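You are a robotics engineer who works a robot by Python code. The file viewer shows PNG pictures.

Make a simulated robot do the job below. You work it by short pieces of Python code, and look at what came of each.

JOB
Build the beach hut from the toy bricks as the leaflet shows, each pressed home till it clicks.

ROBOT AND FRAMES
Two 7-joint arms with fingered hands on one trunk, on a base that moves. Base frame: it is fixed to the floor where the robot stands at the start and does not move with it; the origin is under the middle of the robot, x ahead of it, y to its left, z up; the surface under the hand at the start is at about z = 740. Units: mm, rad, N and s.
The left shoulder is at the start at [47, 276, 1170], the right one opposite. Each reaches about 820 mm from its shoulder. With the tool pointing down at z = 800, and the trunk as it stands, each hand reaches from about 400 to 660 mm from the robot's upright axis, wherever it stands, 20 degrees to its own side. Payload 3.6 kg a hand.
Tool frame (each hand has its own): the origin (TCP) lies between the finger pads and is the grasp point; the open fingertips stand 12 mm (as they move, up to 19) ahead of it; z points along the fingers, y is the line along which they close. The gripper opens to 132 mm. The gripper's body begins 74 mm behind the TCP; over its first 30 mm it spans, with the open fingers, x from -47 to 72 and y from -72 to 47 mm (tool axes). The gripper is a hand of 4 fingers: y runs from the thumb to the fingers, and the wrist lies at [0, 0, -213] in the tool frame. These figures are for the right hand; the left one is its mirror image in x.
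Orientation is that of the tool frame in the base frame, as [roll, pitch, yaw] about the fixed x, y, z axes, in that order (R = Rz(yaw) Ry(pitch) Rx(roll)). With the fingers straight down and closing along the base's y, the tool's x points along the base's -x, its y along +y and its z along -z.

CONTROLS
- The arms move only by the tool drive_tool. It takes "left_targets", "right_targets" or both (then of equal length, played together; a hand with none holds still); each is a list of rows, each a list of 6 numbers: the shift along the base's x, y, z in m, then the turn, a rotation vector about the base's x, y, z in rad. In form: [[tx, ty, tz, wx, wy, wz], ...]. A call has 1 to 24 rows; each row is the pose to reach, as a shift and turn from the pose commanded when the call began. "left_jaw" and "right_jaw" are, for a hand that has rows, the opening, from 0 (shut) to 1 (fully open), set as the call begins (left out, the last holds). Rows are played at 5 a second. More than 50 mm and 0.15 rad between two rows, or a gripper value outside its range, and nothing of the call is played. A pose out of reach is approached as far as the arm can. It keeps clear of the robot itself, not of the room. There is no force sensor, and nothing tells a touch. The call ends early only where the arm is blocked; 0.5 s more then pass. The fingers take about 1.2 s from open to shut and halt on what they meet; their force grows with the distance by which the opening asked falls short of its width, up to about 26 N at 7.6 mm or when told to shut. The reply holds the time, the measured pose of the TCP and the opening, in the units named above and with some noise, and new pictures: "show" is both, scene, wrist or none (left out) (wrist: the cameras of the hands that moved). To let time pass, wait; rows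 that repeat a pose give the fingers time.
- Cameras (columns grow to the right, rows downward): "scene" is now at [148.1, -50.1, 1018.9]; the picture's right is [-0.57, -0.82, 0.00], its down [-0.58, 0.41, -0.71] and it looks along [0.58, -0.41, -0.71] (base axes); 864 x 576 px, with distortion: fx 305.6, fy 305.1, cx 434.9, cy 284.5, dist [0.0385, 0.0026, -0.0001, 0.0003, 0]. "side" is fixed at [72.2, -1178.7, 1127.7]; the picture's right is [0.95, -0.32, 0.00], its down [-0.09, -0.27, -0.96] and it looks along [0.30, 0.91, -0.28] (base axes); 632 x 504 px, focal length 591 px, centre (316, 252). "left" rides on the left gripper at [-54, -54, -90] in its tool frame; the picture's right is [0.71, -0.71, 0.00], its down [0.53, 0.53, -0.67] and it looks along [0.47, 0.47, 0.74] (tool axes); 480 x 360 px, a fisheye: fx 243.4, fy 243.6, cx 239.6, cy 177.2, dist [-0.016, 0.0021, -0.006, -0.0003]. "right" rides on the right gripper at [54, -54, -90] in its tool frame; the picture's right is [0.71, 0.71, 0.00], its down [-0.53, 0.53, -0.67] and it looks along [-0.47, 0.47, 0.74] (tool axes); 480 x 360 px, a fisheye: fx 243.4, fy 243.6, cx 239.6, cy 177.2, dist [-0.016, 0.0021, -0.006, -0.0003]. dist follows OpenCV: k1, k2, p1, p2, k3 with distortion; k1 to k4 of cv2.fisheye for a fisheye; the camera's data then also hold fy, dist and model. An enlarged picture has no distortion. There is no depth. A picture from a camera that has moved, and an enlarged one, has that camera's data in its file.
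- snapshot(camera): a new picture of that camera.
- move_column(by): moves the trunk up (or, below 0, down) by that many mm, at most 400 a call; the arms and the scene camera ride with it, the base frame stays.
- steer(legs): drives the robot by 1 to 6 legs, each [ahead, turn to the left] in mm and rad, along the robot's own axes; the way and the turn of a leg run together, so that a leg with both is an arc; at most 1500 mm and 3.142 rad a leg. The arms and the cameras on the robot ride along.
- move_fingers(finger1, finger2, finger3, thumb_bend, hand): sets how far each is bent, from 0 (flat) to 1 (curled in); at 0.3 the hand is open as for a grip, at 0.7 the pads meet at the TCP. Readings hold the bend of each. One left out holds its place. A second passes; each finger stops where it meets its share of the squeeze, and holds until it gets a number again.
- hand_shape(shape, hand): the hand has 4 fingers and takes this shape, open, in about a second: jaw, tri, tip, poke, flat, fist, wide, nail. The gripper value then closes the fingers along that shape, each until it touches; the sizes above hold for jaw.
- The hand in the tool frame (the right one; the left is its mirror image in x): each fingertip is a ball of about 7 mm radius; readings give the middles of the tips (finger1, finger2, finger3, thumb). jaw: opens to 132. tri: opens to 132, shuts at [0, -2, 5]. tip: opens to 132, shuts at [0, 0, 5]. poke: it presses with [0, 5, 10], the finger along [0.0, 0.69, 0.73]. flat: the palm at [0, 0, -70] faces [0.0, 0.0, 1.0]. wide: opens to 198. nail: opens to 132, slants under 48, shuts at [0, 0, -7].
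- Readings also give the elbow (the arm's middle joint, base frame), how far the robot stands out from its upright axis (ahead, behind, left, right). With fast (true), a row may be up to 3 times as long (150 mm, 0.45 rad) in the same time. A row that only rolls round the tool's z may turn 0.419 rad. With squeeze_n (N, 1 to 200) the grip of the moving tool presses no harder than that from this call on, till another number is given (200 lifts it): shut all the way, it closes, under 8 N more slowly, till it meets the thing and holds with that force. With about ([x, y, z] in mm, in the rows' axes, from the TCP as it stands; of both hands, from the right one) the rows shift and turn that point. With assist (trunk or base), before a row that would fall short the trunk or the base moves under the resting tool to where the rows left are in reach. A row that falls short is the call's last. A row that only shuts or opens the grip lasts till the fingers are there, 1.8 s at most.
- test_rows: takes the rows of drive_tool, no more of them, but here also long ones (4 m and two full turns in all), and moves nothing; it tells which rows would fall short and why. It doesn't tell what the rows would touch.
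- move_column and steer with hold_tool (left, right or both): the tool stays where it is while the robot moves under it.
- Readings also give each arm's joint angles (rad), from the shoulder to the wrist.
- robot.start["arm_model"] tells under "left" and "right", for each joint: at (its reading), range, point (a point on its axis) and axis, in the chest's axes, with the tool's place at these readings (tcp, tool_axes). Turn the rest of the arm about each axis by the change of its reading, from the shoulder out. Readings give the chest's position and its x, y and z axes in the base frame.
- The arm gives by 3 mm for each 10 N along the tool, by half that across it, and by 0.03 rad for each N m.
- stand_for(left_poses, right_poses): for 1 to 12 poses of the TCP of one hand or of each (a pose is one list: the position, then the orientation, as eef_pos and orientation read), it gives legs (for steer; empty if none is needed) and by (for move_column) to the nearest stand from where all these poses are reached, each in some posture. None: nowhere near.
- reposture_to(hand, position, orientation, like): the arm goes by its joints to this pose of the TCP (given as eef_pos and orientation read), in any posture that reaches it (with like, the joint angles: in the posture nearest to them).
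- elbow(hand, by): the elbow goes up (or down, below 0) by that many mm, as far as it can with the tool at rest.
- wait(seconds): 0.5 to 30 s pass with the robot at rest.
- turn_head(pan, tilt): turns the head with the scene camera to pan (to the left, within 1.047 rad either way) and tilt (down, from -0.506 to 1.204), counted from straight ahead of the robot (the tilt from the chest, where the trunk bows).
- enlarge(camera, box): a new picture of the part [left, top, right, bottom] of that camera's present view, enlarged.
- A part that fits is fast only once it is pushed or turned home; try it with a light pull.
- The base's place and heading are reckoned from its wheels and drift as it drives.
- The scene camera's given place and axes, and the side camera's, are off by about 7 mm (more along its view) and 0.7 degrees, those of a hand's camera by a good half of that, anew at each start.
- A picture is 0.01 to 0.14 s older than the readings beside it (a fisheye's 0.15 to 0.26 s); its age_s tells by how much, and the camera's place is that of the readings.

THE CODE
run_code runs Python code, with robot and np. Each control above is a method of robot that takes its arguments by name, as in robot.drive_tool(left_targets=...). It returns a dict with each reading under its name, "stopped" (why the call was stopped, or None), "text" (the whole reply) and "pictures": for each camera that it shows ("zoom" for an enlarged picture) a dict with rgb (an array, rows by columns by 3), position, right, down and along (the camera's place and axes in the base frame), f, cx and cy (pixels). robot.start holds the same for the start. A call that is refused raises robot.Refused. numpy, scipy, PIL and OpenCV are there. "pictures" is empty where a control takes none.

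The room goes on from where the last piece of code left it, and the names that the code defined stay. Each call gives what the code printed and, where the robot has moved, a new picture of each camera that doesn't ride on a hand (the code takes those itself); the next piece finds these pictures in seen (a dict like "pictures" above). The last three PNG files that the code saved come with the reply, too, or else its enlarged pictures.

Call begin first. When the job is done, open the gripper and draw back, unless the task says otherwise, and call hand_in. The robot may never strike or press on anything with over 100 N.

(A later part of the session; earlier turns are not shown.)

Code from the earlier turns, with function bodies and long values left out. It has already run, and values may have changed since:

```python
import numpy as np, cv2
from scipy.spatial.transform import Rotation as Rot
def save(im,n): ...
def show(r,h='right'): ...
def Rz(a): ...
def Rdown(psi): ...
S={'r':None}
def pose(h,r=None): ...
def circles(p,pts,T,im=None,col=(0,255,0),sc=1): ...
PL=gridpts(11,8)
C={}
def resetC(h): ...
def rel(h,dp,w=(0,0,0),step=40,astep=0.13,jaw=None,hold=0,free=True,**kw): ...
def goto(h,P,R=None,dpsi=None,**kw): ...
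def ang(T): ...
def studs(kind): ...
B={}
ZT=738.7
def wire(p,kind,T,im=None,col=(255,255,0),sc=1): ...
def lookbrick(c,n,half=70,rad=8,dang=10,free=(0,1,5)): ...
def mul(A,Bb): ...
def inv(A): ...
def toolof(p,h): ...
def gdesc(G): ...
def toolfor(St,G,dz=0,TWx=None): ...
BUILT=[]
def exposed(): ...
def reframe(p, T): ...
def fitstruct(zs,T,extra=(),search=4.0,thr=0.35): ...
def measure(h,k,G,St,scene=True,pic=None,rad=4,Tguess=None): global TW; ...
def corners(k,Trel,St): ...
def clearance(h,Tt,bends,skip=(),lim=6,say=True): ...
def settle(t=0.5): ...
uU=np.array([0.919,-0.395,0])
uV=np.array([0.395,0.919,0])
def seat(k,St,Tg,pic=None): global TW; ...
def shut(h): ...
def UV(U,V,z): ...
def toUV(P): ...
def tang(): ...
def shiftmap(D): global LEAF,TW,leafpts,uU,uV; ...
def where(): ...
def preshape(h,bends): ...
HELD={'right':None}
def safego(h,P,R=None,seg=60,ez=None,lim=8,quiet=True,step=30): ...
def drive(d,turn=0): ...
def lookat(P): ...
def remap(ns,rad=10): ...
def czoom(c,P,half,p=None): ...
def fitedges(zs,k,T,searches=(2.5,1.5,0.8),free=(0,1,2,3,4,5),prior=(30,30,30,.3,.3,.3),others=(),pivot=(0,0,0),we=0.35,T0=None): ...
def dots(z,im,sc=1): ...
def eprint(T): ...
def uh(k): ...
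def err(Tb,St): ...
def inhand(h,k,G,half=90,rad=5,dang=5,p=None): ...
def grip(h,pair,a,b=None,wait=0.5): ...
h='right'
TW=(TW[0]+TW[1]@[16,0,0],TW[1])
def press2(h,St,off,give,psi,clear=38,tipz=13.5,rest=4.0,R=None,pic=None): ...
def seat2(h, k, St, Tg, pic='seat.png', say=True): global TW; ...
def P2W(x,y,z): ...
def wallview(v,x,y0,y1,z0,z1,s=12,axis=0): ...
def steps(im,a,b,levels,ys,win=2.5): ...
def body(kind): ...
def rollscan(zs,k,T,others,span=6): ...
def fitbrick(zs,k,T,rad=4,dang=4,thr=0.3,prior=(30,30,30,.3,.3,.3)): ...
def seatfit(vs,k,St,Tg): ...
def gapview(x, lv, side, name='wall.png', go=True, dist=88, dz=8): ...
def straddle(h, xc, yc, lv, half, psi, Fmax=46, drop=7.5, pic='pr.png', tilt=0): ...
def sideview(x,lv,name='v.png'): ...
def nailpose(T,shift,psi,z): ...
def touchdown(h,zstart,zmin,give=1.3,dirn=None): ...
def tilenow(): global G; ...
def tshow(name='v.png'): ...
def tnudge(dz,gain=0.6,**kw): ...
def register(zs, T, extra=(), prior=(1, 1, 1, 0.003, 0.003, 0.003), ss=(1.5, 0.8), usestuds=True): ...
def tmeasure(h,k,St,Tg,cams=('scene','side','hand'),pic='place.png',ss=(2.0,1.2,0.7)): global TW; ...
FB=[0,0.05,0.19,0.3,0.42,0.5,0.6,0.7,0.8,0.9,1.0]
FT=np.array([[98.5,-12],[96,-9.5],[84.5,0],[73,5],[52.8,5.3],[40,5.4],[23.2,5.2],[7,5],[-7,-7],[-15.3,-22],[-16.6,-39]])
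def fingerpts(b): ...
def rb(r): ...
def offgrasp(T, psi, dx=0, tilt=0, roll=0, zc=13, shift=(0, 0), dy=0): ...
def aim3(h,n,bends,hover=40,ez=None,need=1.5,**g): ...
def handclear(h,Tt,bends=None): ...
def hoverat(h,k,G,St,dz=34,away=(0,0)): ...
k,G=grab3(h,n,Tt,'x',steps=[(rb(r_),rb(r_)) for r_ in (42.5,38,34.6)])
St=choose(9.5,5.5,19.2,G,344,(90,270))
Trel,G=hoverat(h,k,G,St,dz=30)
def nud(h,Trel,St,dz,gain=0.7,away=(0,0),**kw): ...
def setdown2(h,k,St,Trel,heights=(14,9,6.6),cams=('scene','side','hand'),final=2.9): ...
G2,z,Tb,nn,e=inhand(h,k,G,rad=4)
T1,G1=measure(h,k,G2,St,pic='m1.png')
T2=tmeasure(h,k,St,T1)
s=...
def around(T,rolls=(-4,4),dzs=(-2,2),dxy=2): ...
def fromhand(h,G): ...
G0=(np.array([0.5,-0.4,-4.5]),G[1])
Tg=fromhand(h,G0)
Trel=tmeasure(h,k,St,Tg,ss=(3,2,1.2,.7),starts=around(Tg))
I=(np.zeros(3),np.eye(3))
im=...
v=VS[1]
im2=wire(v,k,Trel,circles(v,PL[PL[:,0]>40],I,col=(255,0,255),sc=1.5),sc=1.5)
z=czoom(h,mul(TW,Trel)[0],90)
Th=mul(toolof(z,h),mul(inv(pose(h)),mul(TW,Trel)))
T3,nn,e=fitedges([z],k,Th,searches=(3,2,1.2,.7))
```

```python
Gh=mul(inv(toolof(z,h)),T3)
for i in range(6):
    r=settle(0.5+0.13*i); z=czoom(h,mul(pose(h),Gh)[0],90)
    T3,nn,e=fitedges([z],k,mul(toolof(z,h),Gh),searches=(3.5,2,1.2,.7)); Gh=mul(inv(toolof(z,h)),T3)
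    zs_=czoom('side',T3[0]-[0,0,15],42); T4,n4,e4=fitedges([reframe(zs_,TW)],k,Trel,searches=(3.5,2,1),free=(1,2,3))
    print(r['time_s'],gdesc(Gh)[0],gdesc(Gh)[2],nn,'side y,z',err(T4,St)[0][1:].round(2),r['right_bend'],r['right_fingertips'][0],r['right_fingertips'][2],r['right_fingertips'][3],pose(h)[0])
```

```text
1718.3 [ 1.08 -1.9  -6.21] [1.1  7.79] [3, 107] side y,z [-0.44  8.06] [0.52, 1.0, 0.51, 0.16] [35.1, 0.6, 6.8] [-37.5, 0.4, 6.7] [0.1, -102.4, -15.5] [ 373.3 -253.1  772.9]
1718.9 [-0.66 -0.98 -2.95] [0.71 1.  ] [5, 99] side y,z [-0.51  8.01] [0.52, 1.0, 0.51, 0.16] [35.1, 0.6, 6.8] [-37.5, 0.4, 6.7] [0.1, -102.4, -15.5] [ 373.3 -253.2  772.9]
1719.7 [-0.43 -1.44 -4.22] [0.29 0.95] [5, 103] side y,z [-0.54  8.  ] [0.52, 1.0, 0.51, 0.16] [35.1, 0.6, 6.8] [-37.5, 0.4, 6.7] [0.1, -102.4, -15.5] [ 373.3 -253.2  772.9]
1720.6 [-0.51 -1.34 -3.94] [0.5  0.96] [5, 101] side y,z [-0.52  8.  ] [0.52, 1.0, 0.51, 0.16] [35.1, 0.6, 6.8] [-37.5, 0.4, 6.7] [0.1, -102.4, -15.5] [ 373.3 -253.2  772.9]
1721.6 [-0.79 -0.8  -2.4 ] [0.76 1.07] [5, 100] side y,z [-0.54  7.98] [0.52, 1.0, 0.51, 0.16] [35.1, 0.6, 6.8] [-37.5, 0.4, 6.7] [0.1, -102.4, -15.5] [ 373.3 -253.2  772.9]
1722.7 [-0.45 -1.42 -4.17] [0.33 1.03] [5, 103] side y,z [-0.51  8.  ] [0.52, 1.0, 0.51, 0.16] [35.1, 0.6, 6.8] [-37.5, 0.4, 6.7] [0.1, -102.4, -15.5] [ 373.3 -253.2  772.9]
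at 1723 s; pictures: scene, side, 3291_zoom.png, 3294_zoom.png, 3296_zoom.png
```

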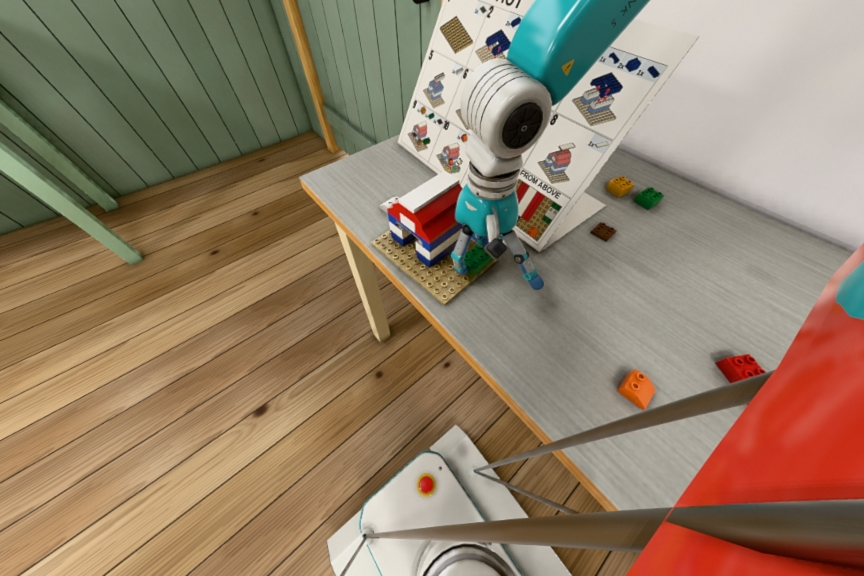

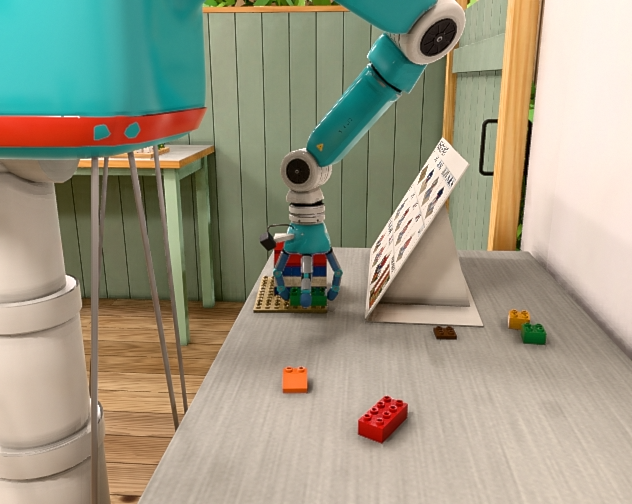

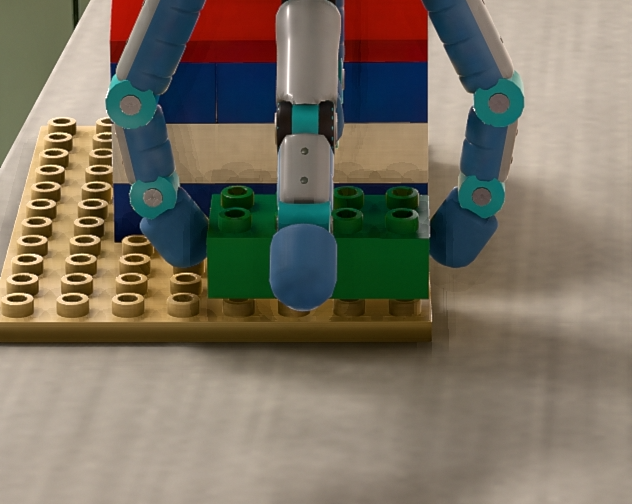

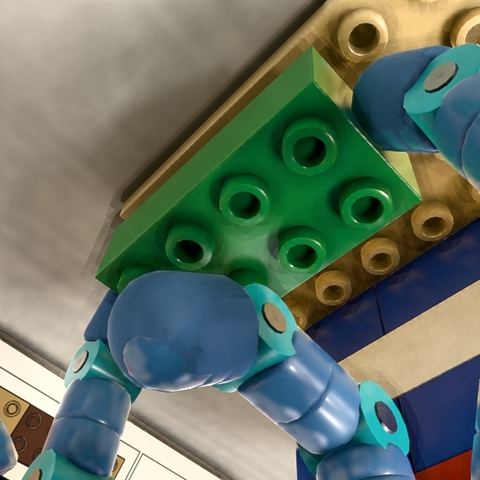

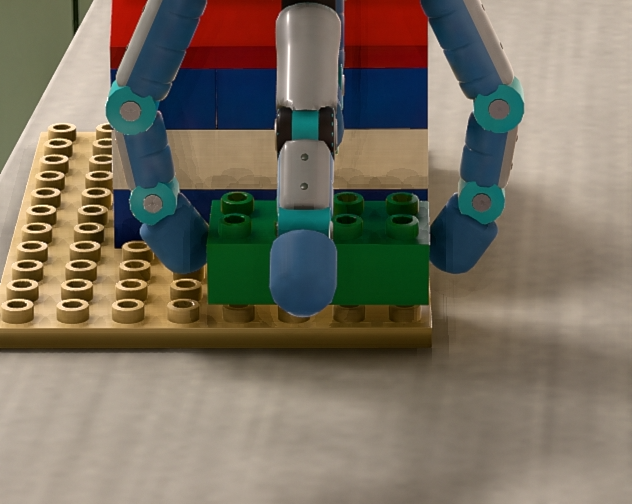

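```python
def meas2(Tg,pic='place.png'):
    settle(0.8); return tmeasure(h,k,St,Tg,ss=(2.5,1.5,.8),starts=around(Tg,rolls=(),dzs=(-1.5,1.5),dxy=1.5),pic=pic)
G=(np.array([-0.5,-1.35,-4.0]),Gh[1]); Trel=meas2(fromhand(h,G)); eprint(Trel)
Trel=meas2(nud(h,Trel,St,7.2,1.0)); eprint(Trel); show(S['r'],h)
```

```text
off [-0.21 -0.53  7.67] deg [ 0.26  3.43 -0.62] |  scene 29+526/0.14 side 0+119/0.05 hand 31+161/0.08 score 137 part [4, 5, 68, 69, 88] 0.11
    scene {0: (29, 0.11), 2: (7, -0.48), 3: (19, -0.03), 4: (4, -0.32), 6: (2, -0.11), 7: (7, 0.36)}
    side {0: (19, 0.23), 2: (3, -0.2), 3: (18, -0.01), 6: (7, 0.22), 7: (8, 0.45), 10: (6, 0.62), 11: (8, 0.02)}
    right {0: (30, -0.0), 2: (11, -0.11), 3: (30, 0.06), 4: (5, 0.07), 5: (4, -0.11), 11: (8, -0.12)}
  off [-0.02 -0.03  7.23] deg [-0.11  0.19  0.01] |  scene 30+505/0.15 side 0+117/0.07 hand 31+151/0.09 score 157 part [4, 5, 92, 63, 97] 0.10
    scene {0: (30, 0.16), 2: (11, -0.48), 3: (30, 0.06), 4: (4, -0.33), 6: (2, 0.18), 7: (7, -0.26), 11: (8, -0.16)}
    side {0: (18, 0.16), 2: (4, -0.12), 3: (18, -0.06), 6: (4, 0.01), 7: (8, 0.28), 10: (3, 0.45), 11: (8, 0.1)}
    right {0: (30, -0.01), 2: (11, -0.23), 3: (30, 0.04), 4: (5, 0.02), 5: (4, 0.19), 6: (9, 0.08), 11: (8, 0.01)}
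fingers 95.1 [0.52, 1.0, 0.51, 0.16] [[35.1, 0.6, 6.8], [0.1, -17.5, -38.6], [-37.5, 0.4, 6.7], [0.1, -102.4, -15.5]]
at 1725 s; pictures: scene, side, place.png
```

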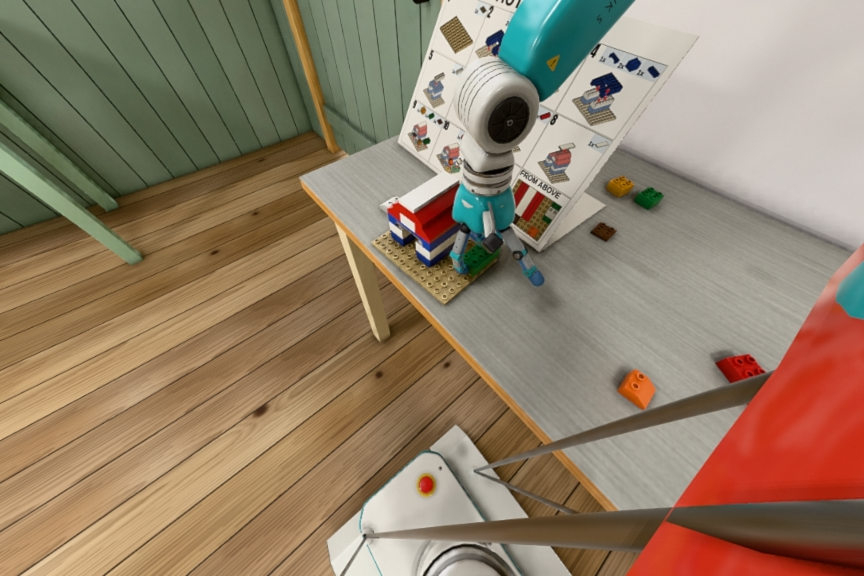

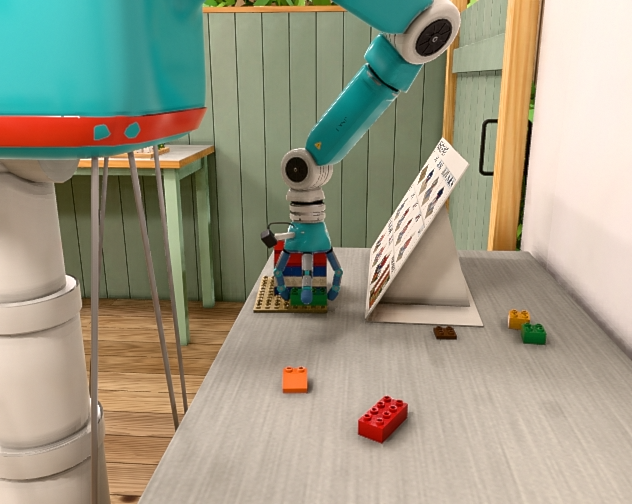

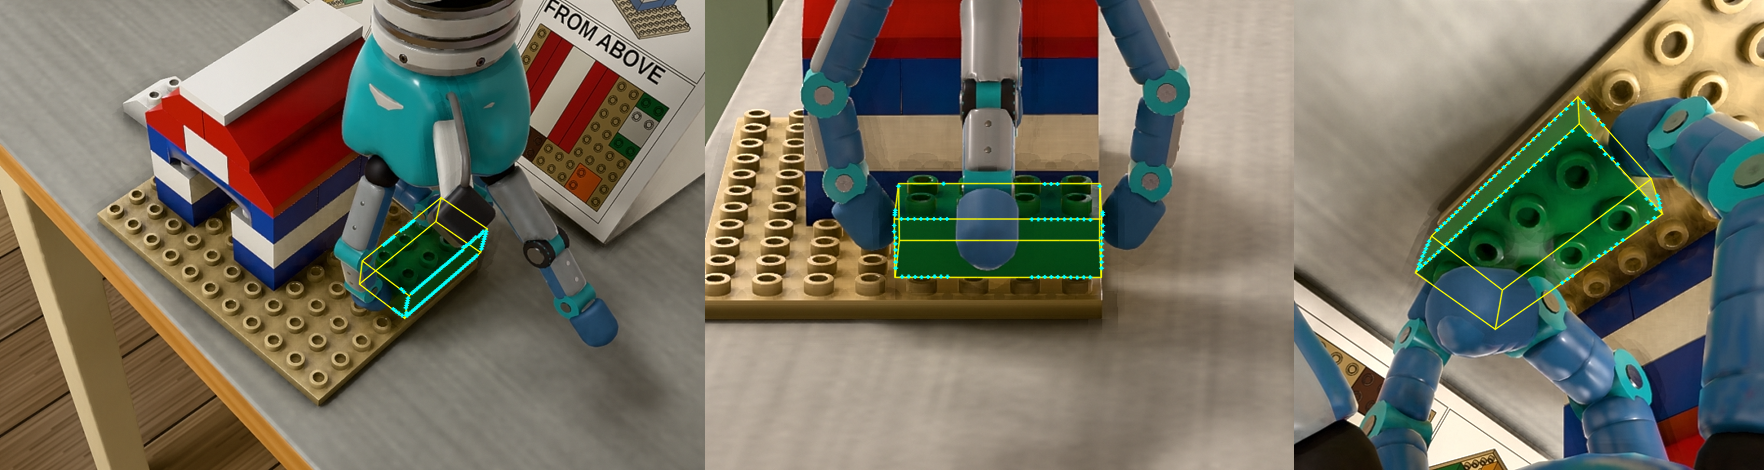

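```python
clearance(h,toolfor(St,mul(inv(pose(h)),mul(TW,Trel)),3),np.clip(S['r']['right_bend'],0,1),lim=12)
Trel=meas2(nud(h,Trel,St,3.2,0.6,free=False,step=3)); eprint(Trel); show(S['r'],h); print(corners(k,Trel,St))
```

```text
clearance {'f1': (4.9, 'plate'), 'f2': (5.8, 'built12'), 'f3': (10.4, 'plate')}
  off [0.86 0.   3.54] deg [-0.25 -2.71  0.11] |  scene 30+492/0.14 side 0+119/0.04 hand 29+137/0.07 score 141 part [4, 5, 91, 67, 104] 0.15
    scene {0: (30, -0.42), 2: (11, -0.07), 3: (30, -0.06), 4: (5, -0.13), 6: (3, -0.24), 7: (4, -0.19), 11: (8, -0.73)}
    side {0: (19, 0.12), 2: (3, 0.76), 3: (17, -0.47), 6: (7, 0.53), 7: (8, 0.58), 10: (5, 0.48), 11: (8, 0.04)}
    right {0: (30, -0.05), 2: (10, 0.09), 3: (30, -0.01), 4: (5, -0.0), 5: (4, 0.26), 6: (9, -0.09), 7: (8, -0.51), 11: (8, -0.59)}
fingers 95.0 [0.52, 1.0, 0.51, 0.16] [[35.1, 0.6, 6.8], [0.1, -17.5, -38.6], [-37.5, 0.4, 6.7], [0.1, -102.4, -15.5]]
{'RF': 4.0, 'LF': 3.24, 'RB': 3.78, 'LB': 3.03}
at 1727 s; pictures: scene, side, place.png
```

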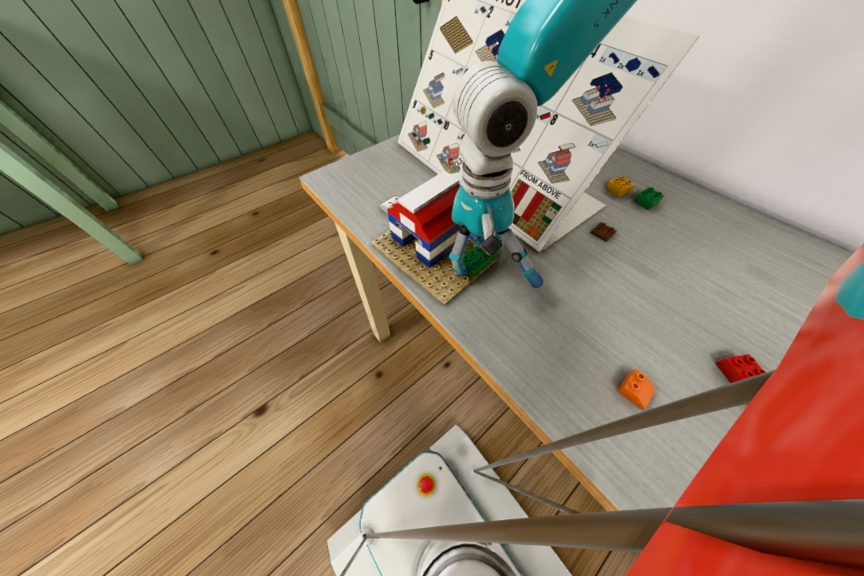

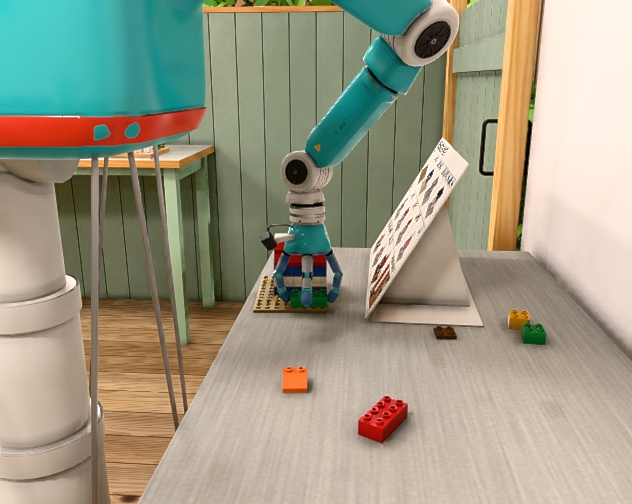

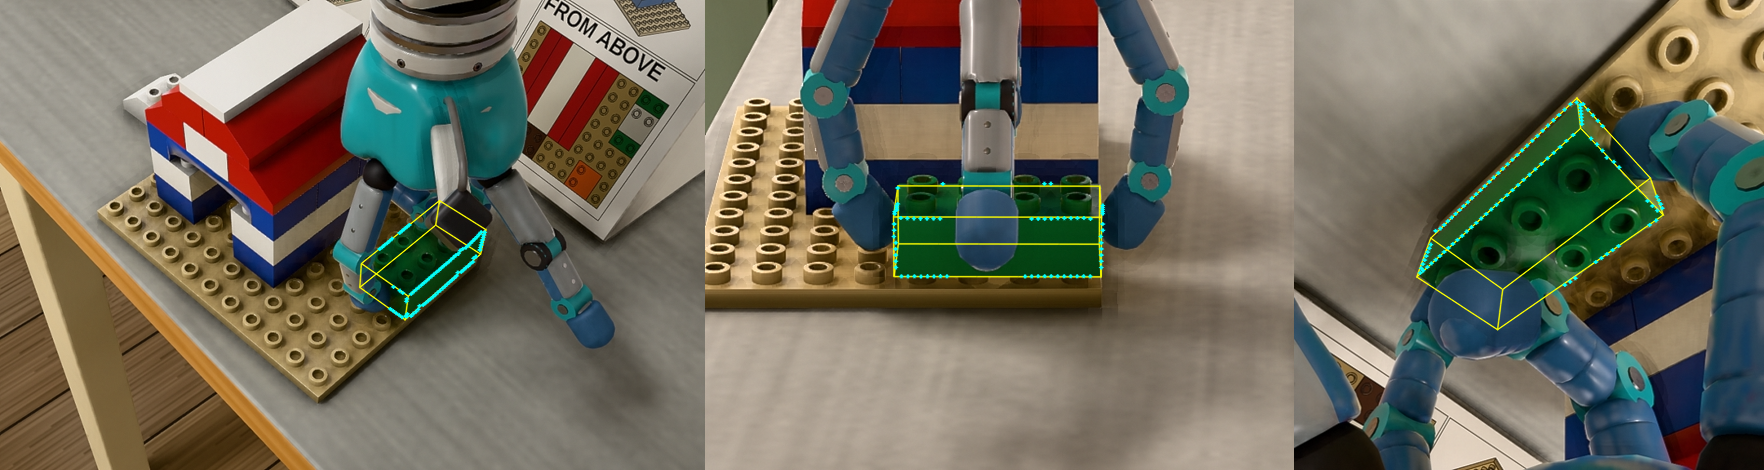

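```python
grip(h,'x',rb(44.5)); HELD[h]=None; show(S['r'],h)
Trel=meas2(Trel,pic=None)
goto(h,C[h][0]+TW[1]@[6,0,8],step=6); goto(h,C[h][0]+TW[1]@[4,0,28],Rdown(ang(TW)+450),step=8)
Trel=meas2(Trel); eprint(Trel); print(corners(k,Trel,St))
T1,_=measure(h,k,None,St,Tguess=Trel,pic='m1.png'); print(corners(k,T1,St))
```

```text
fingers 98.1 [0.47, 1.0, 0.47, 0.16] [[44.8, 0.5, 6.0], [0.1, -17.5, -38.6], [-44.8, 0.0, 5.8], [0.1, -102.4, -15.5]]
  off [ 0.96 -0.03  3.59] deg [-0.29 -2.75  0.01] |  scene 28+494/0.14 side 0+125/0.04 hand 31+163/0.10 score 164 part [4, 5, 101, 83, 122] 0.17
  off [ 0.14 -0.13  3.76] deg [-0.01 -0.55  0.08] |  scene 31+570/0.13 side 0+151/0.04 hand 29+303/0.07 score 124 part [7, 8, 106, 99, 102] 0.25
    scene {0: (30, 0.26), 2: (9, -0.47), 3: (28, -0.04), 4: (14, -0.38), 5: (2, -0.35), 6: (2, 0.58), 7: (8, -0.11), 10: (5, -0.4), 11: (8, -0.31)}
    side {0: (30, 0.12), 2: (4, -0.09), 3: (21, -0.35), 6: (14, 0.22), 7: (8, 0.59), 10: (14, 0.01), 11: (8, 0.19)}
    right {0: (30, -0.94), 2: (17, -0.05), 3: (30, 0.05), 4: (10, -0.44), 10: (7, -0.41), 11: (8, -0.33)}
{'RF': 3.83, 'LF': 3.68, 'RB': 3.83, 'LB': 3.67}
  off [-0.01 -0.02  3.97] deg [ 0.11 -0.3   0.02] | hand 19/0.09 scene 30/0.03 brick [8, 7] 0.05
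{'RF': 3.97, 'LF': 3.88, 'RB': 4.06, 'LB': 3.98}
at 1732 s; pictures: scene, side, place.png, m1.png
```

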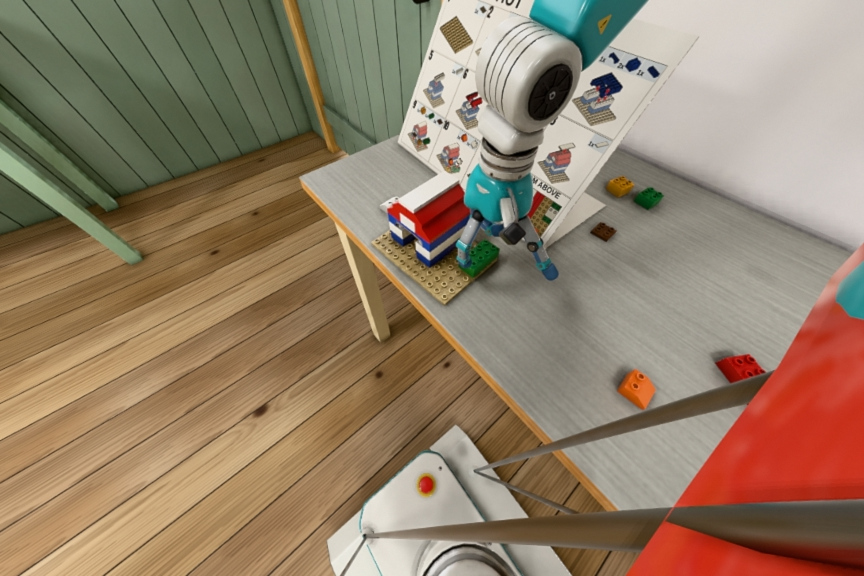

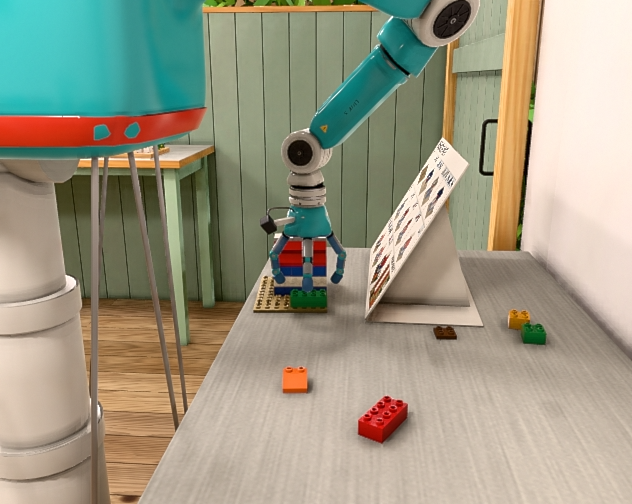

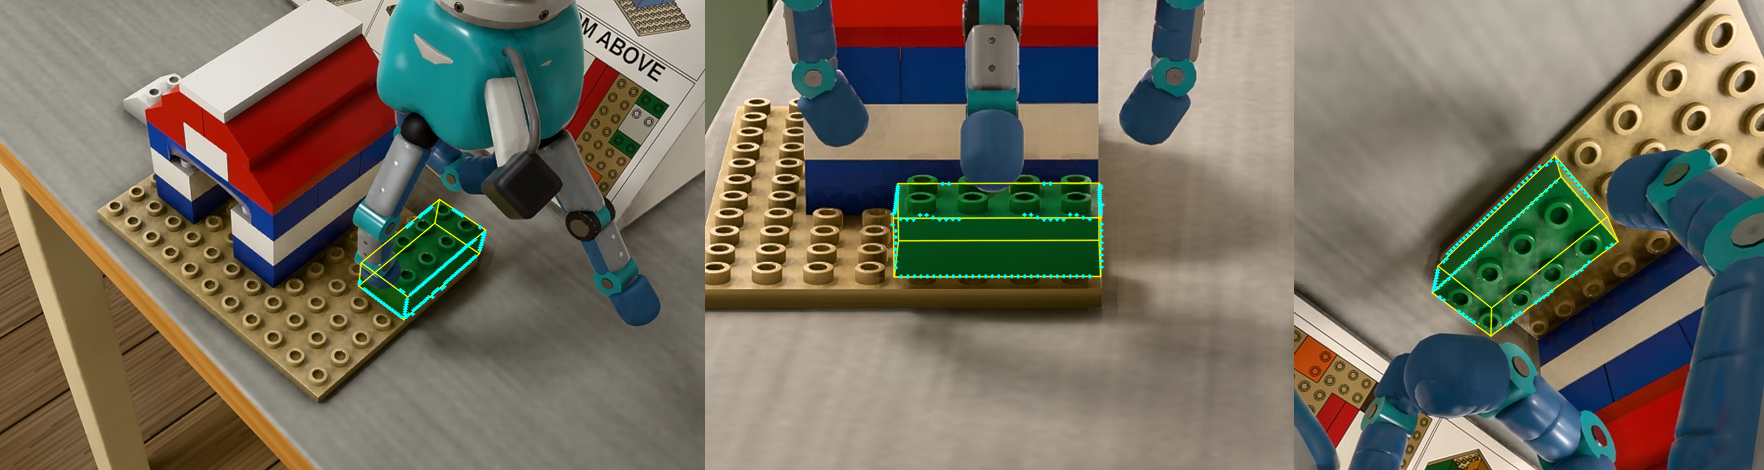

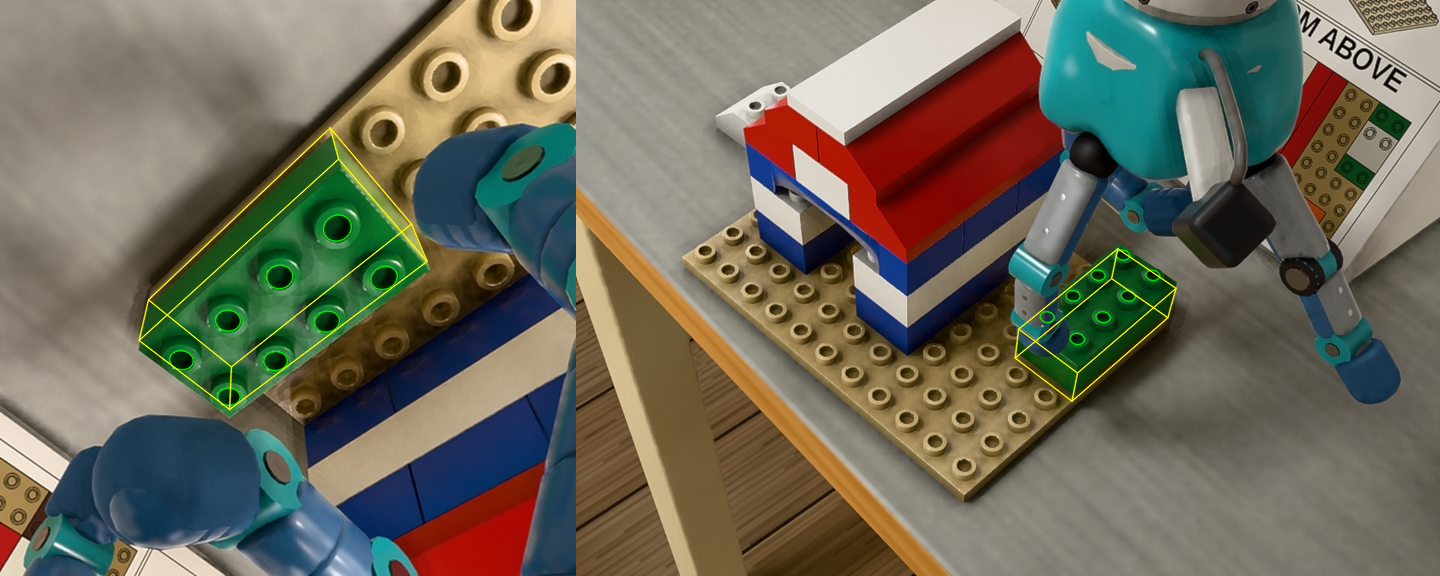

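```python
Trel=T1
safego(h,P2W(95,25,135)); shut(h); psi=ang(TW)+270+135
safego(h,P2W(80,32,120),Rdown(psi)); Pc=mul(TW,St)[0]
clearance(h,(Pc+[0,0,10],Rdown(psi)),[.7]*4,lim=25)
safego(h,Pc+[0,0,40],step=20)
press2(h,St,(0,0),14,psi,tipz=13.5,clear=40)
Trel,c=seat(k,St,(St[0]+[0,0,1.],St[1]),pic='seat.png')
```

```text
at [ 431. -123.  885.] elbow z 1288.4 arm 138 hand (41, 'f2-hut+4') q [ 1.31  1.12 -1.96  2.13 -2.02  0.9  -1.86]
  at [ 437. -107.  869.] elbow z 1267.0 arm 146 hand (64, 'f2-hut+4') q [ 1.19  1.11 -1.83  2.03 -1.99  0.94 -1.18]
  clearance {'f1': (14.9, 'plate'), 'f2': (14.9, 'plate'), 'f3': (14.9, 'plate'), 'th': (14.9, 'plate')}
  at [436. -99. 809.] elbow z 1222.6 arm 115 hand (26, 'f2-hut+4') q [ 1.08  0.99 -1.84  1.84 -2.05  0.86 -1.2 ]
  press (0, 0) tcp over studs by give [(0, 15.1), (4, 14.6), (8, 14.7), (14, 13.4)] side [-3.1 -0.7]
  corners {'RF': 1.78, 'LF': 0.62, 'RB': 2.03, 'LB': 0.88} | scene 31 brick [7] 0.05 plate [ 363.1 -175.1] -105.41
at 1752 s; pictures: scene, side, seat.png
```

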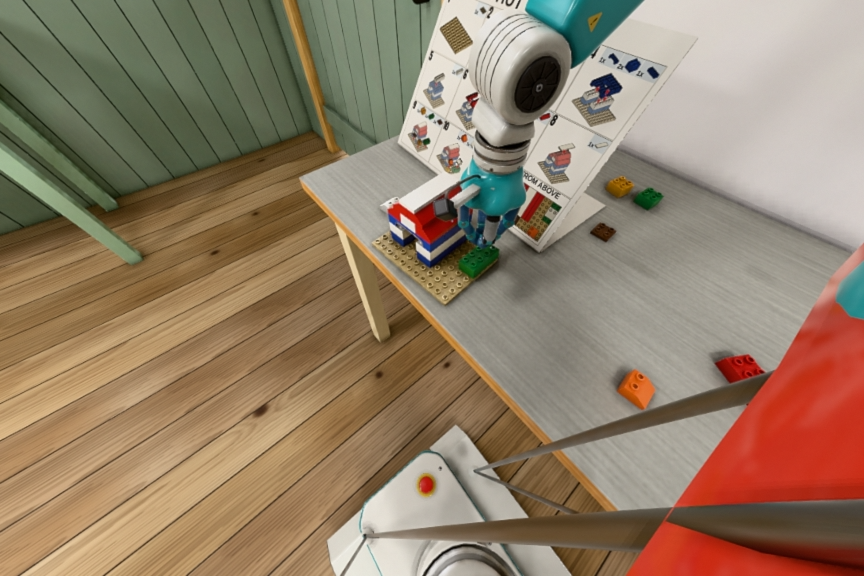

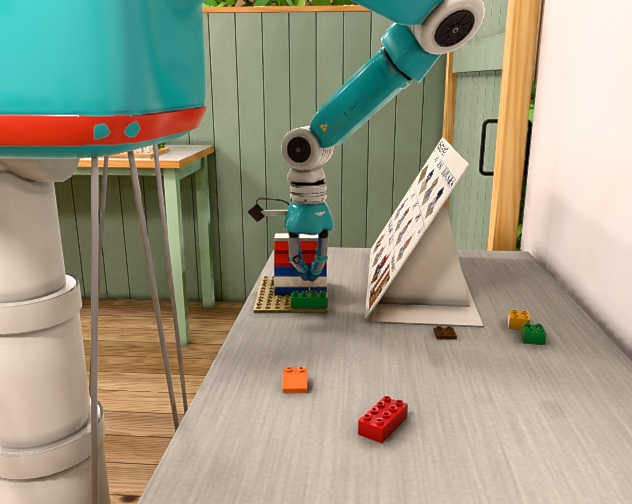

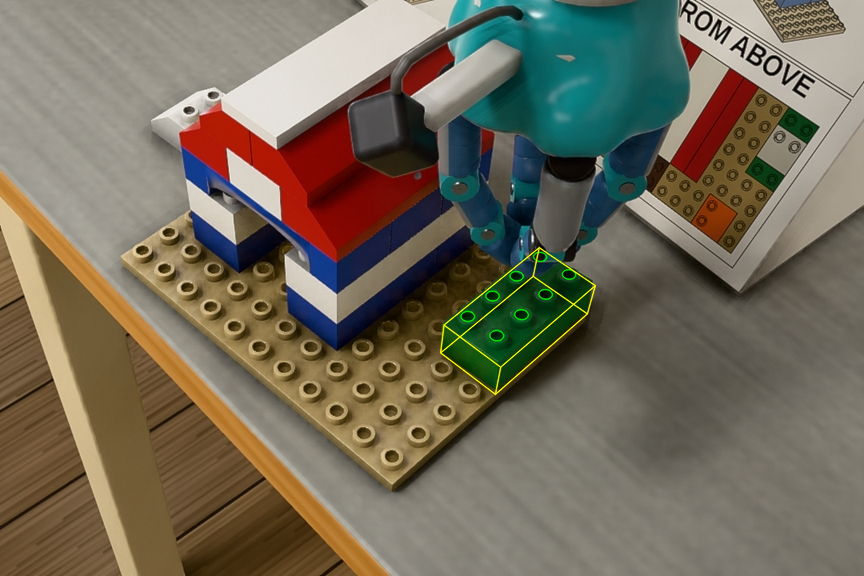

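```python
press2(h,St,(6,0),15,psi,tipz=13.5,clear=40,rest=2)
Trel,c=seat(k,St,(St[0]+[0,0,.5],St[1]),pic='seat.png')
if max(c.values())>0.25:
    f=(c['RF']+c['LF']-c['RB']-c['LB'])/2; s_=(c['RF']+c['RB']-c['LF']-c['LB'])/2
    press2(h,St,(2+float(np.clip(s_*8,-4,4)),float(np.clip(-f*30,-16,16))),15.5,psi,tipz=13.5,clear=40,rest=1)
    Trel,c=seat(k,St,(St[0]+[0,0,.2],St[1]),pic='seat.png')
z=czoom('side',P2W(88,32,5),22); save(cv2.resize(z['rgb'],None,fx=1.6,fy=1.6),'v.png')
```

```text
press (6, 0) tcp over studs by give [(0, 15.8), (4, 15.5), (8, 14.5), (15, 14.2)] side [ 0.9 -1.8]
  corners {'RF': -0.07, 'LF': -0.16, 'RB': -0.04, 'LB': -0.12} | scene 34 brick [7] 0.05 plate [ 362.9 -174.9] -105.4
at 1760 s; pictures: scene, side, seat.png, v.png
```

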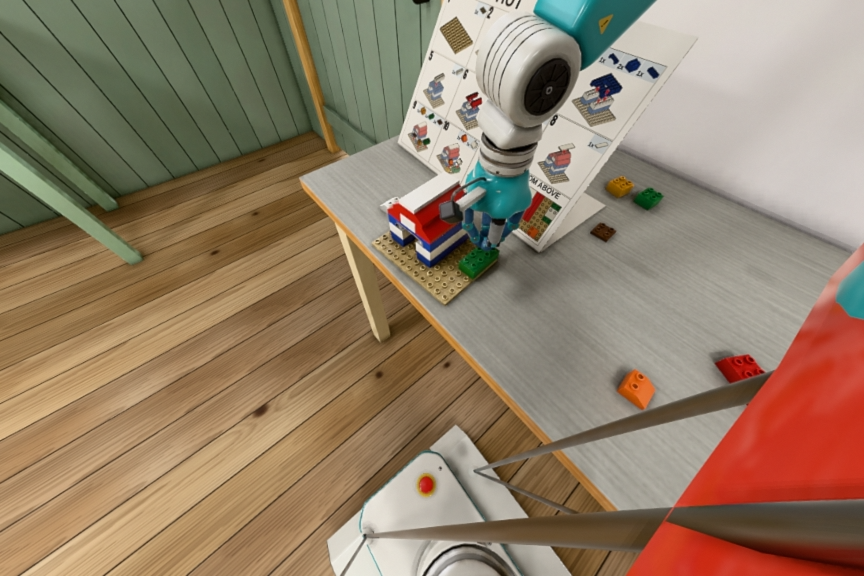

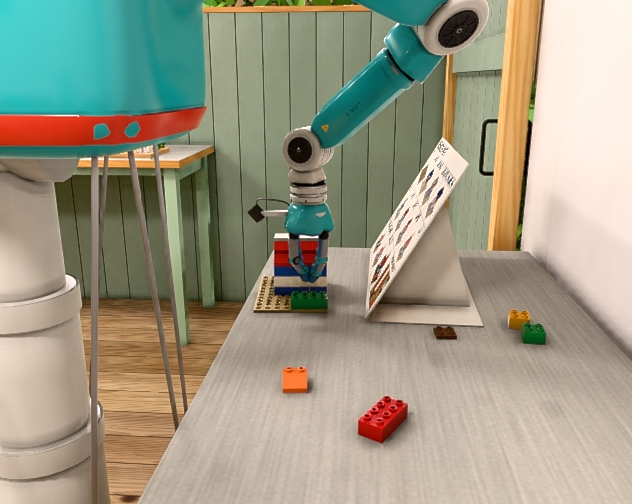

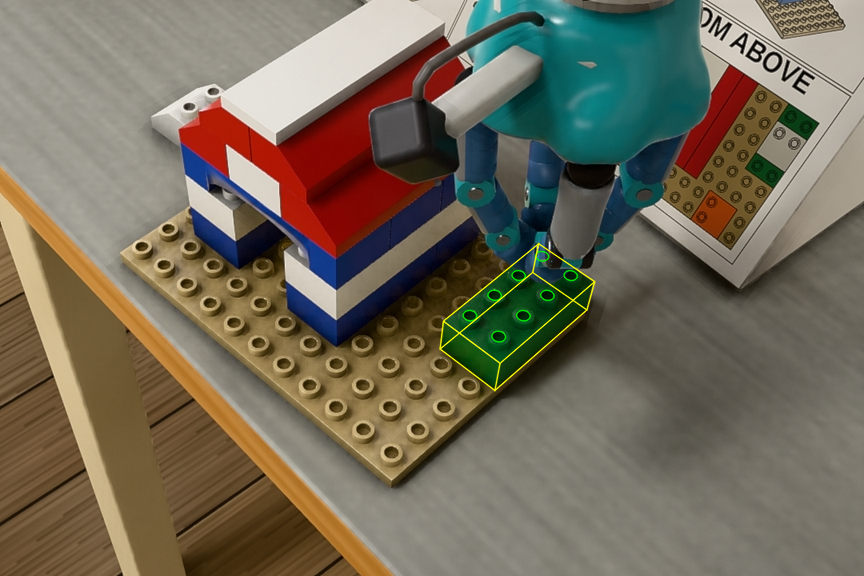

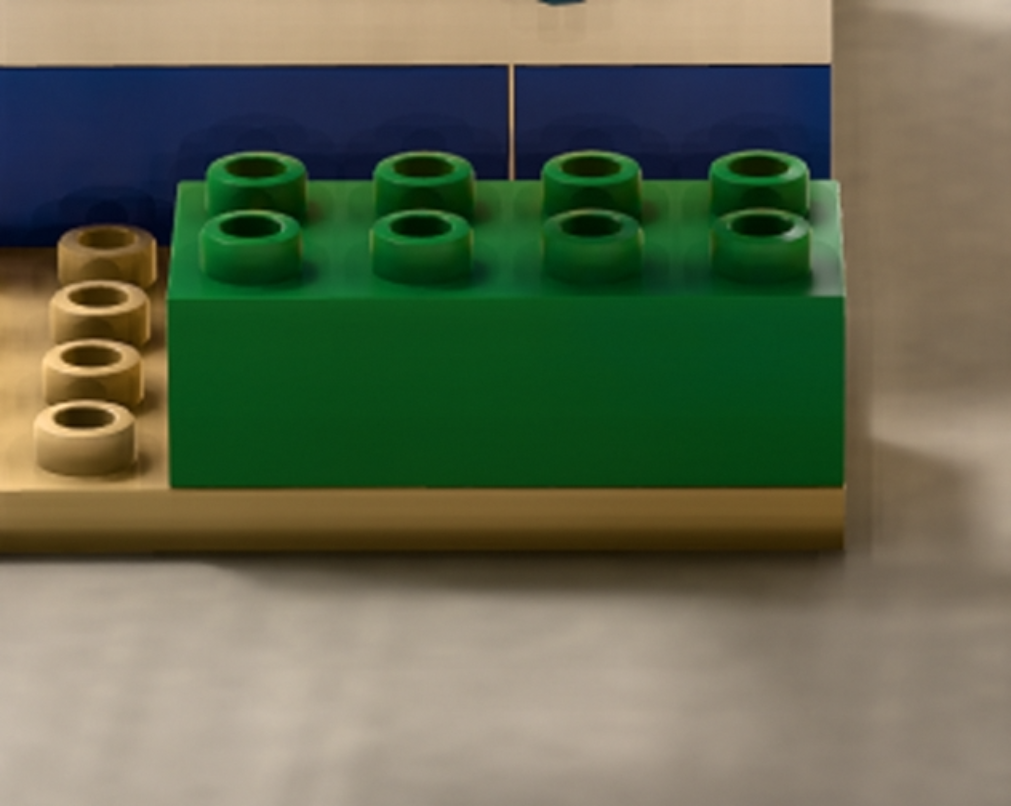

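```python
BUILT.append((k,St))
src=r'''
def relocalise():
    z=czoom('scene',TW[0]+[0,0,20],85)
    Ts,ns,es=fitstruct([z],TW,search=6.5); zz=Ts[0][2]; Ts=(Ts[0]*[1,1,0]+[0,0,TW[0][2]],Rz(ang(Ts)))
    D=mul(Ts,inv(TW)); print('  drift at plate',(Ts[0]-TW[0]).round(1),round(ang(D),2),ns,round(es,2),'z',zz.round(1))
    assert ns>=15 and np.linalg.norm(Ts[0]-TW[0])<7
    shiftmap(D); resetC('right'); resetC('left'); where()
'''
open('lib34.py','w').write(src); exec(src)
safego(h,UV(450,-170,880),Rdown(230)); drive(-105); lookat(UV(480,-160,745)); relocalise(); remap(['br','or','red4','g2'])
n='br'; kk,T=B[n]; print(kk,T[0][2]-ZT)
bends=[0,0,0,0.3]; preshape(h,bends); show(S['r'],h)
R=Rdown(180+tang()); tipo=np.array([0,-73,5.])
Tt=(np.array([*T[0][:2],ZT+15])-R@tipo,R); clearance(h,Tt,bends,skip=[n],lim=40)
safego(h,UV(560,-290,860),R); safego(h,Tt[0]+[0,0,32],seg=40); settle()
T2,z=lookbrick(h,n,half=55,rad=8); print((T2[0]-T[0]).round(1)); save(wire(z,kk,T2,circles(z,studs(kk),T2,sc=1.5),sc=1.5),'pick.png')
```

```text
at [ 450. -170.  880.] elbow z 1246.6 arm 124 hand (36, 'f1-hut+4') q [ 0.96  1.27 -1.63  2.27 -2.15  1.08  0.08]
base UV [ 123. -539.] heading 87.8
[ 447. -167.  880.] elbow [ 645. -316. 1243.] 143
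  drift at plate [-0.1  0.9  0. ] 0.05 37 0.05 z 749.8
base UV [ 123. -539.] heading 87.8
   br 0.64 4 moved [-0.8 -0.8] 0.1 UV [ 660. -190.]
   or 0.67 2 moved [-1.2 -0.5] -0.0 UV [ 444. -371.]
   red4 0.63 8 moved [-1.2 -0.7] -0.0 UV [ 558. -453.]
   g2 0.6 4 moved [-0.8 -1. ] -0.3 UV [ 793. -196.]
p2 10.899999999999977
fingers 110.4 [0.0, 0.0, 0.01, 0.11] [[99.8, 0.6, -12.9], [-0.2, 99.4, -11.6], [-98.2, 0.4, -11.9], [-0.4, -72.8, 4.6]]
  clearance {'f1': (24.7, 'table'), 'f2': (24.7, 'table'), 'f3': (24.7, 'table'), 'th': (7.7, 'table')}
  at [ 560. -290.  860.] elbow z 1270.9 arm 107 hand (25, 'f1-leaflet') q [ 0.67  1.52 -1.48  2.12 -2.09  0.88  0.91]
  at [ 660. -263.  791.] elbow z 1238.6 arm 49 hand (23, 'th-leaflet') q [ 0.63  1.4  -1.54  1.62 -1.78  0.64  0.43]
br score 0.60 3 [ 551.8  -415.18  749.6 ] [  0.     0.   -16.86] err 0.03
[-1.1 -1.   0. ]
at 1780 s; pictures: scene, side, pick.png
```

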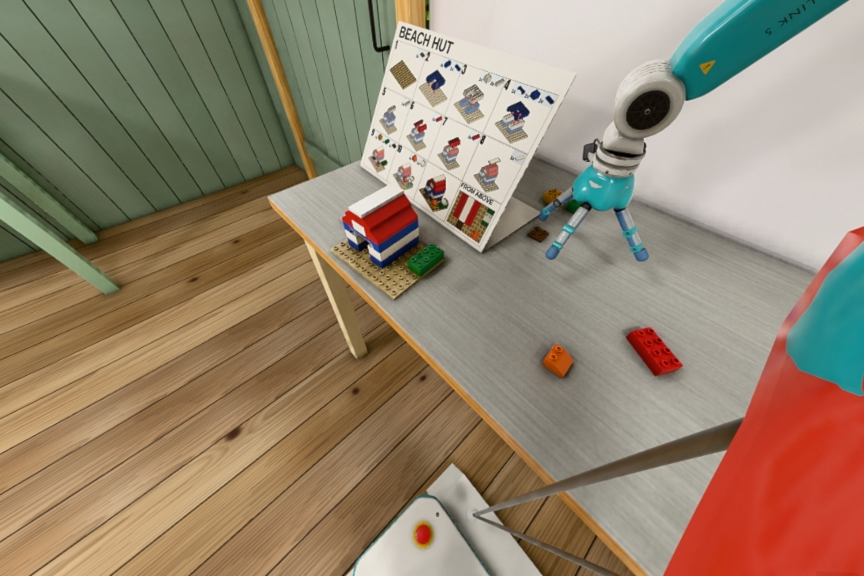

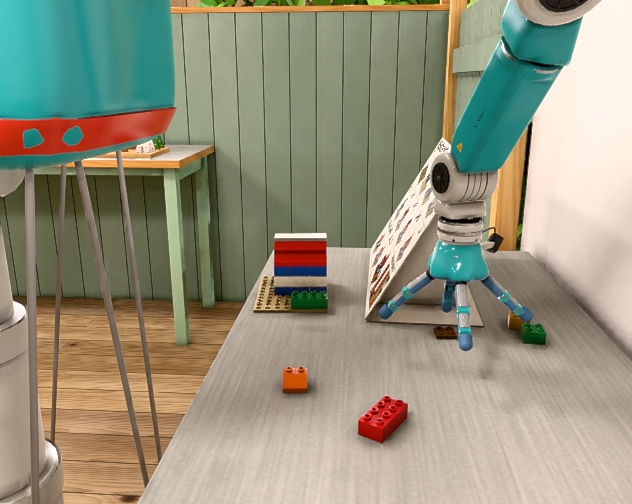

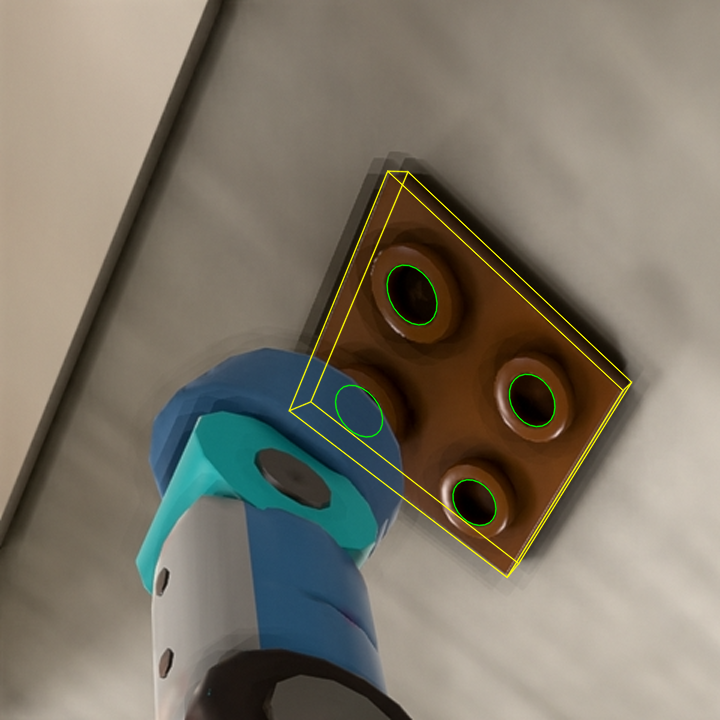

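```python
src=r'''
def curbends(h):
    ft=np.array(S['r'][h+'_fingertips']); rz=np.array([[ft[0,0],ft[0,2]],[ft[1,1],ft[1,2]],[-ft[2,0],ft[2,2]],[-ft[3,1],ft[3,2]]])
    bs=np.linspace(0,1,201); tp=np.stack([np.interp(bs,FB,FT[:,0]),np.interp(bs,FB,FT[:,1])],1)
    return np.array([bs[np.linalg.norm(tp-q,axis=1).argmin()] for q in rz])
'''
open('lib35.py','w').write(src); exec(src)
s=open('lib21.py').read().replace("np.clip(S['r'][h+'_bend'],0,1))[:5]","curbends(h))[:5]"); open('lib21.py','w').write(s); exec(s)
s=open('lib32.py').read().replace("np.clip(S['r'][h+'_bend'] if bends is None else bends,0,1)","curbends(h) if bends is None else bends").replace("np.clip(S['r'][h+'_bend'],0,1)","curbends(h)"); open('lib32.py','w').write(s); exec(s)
T=((T2[0]+T[0])/2,T2[1]); B[n]=(kk,T)
P=np.array([*T[0][:2],ZT+21])-R@tipo; goto(h,P,R,step=8); settle()
touchdown(h,P[2],ZT+16.4,give=0.9); show(S['r'],h)
z=czoom('side',T[0]+[0,0,8],22); save(cv2.resize(z['rgb'],None,fx=1.3,fy=1.3),'v0.png')
rel(h,-uV*55-uU*25,step=10,free=False); settle()
tp=pose(h)[0]+pose(h)[1]@np.array(S['r']['right_fingertips'][3]); print(toUV(tp).round(1))
z=czoom('scene',tp,35); save(z['rgb'],'v.png')
```

```text
touchdown [(np.float64(24.5), np.float64(0.0)), (np.float64(23.0), np.float64(0.1)), (np.float64(21.5), np.float64(0.2)), (np.float64(20.0), np.float64(0.6)), (np.float64(18.5), np.float64(1.8))]
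fingers 111.4 [0.0, 0.0, 0.01, 0.12] [[99.8, 0.6, -12.9], [-0.3, 100.4, -12.5], [-98.2, 0.4, -11.9], [-0.6, -76.0, 2.9]]
[ 633.8 -239.7  754.3]
at 1790 s; pictures: scene, side, v0.png, v.png
```

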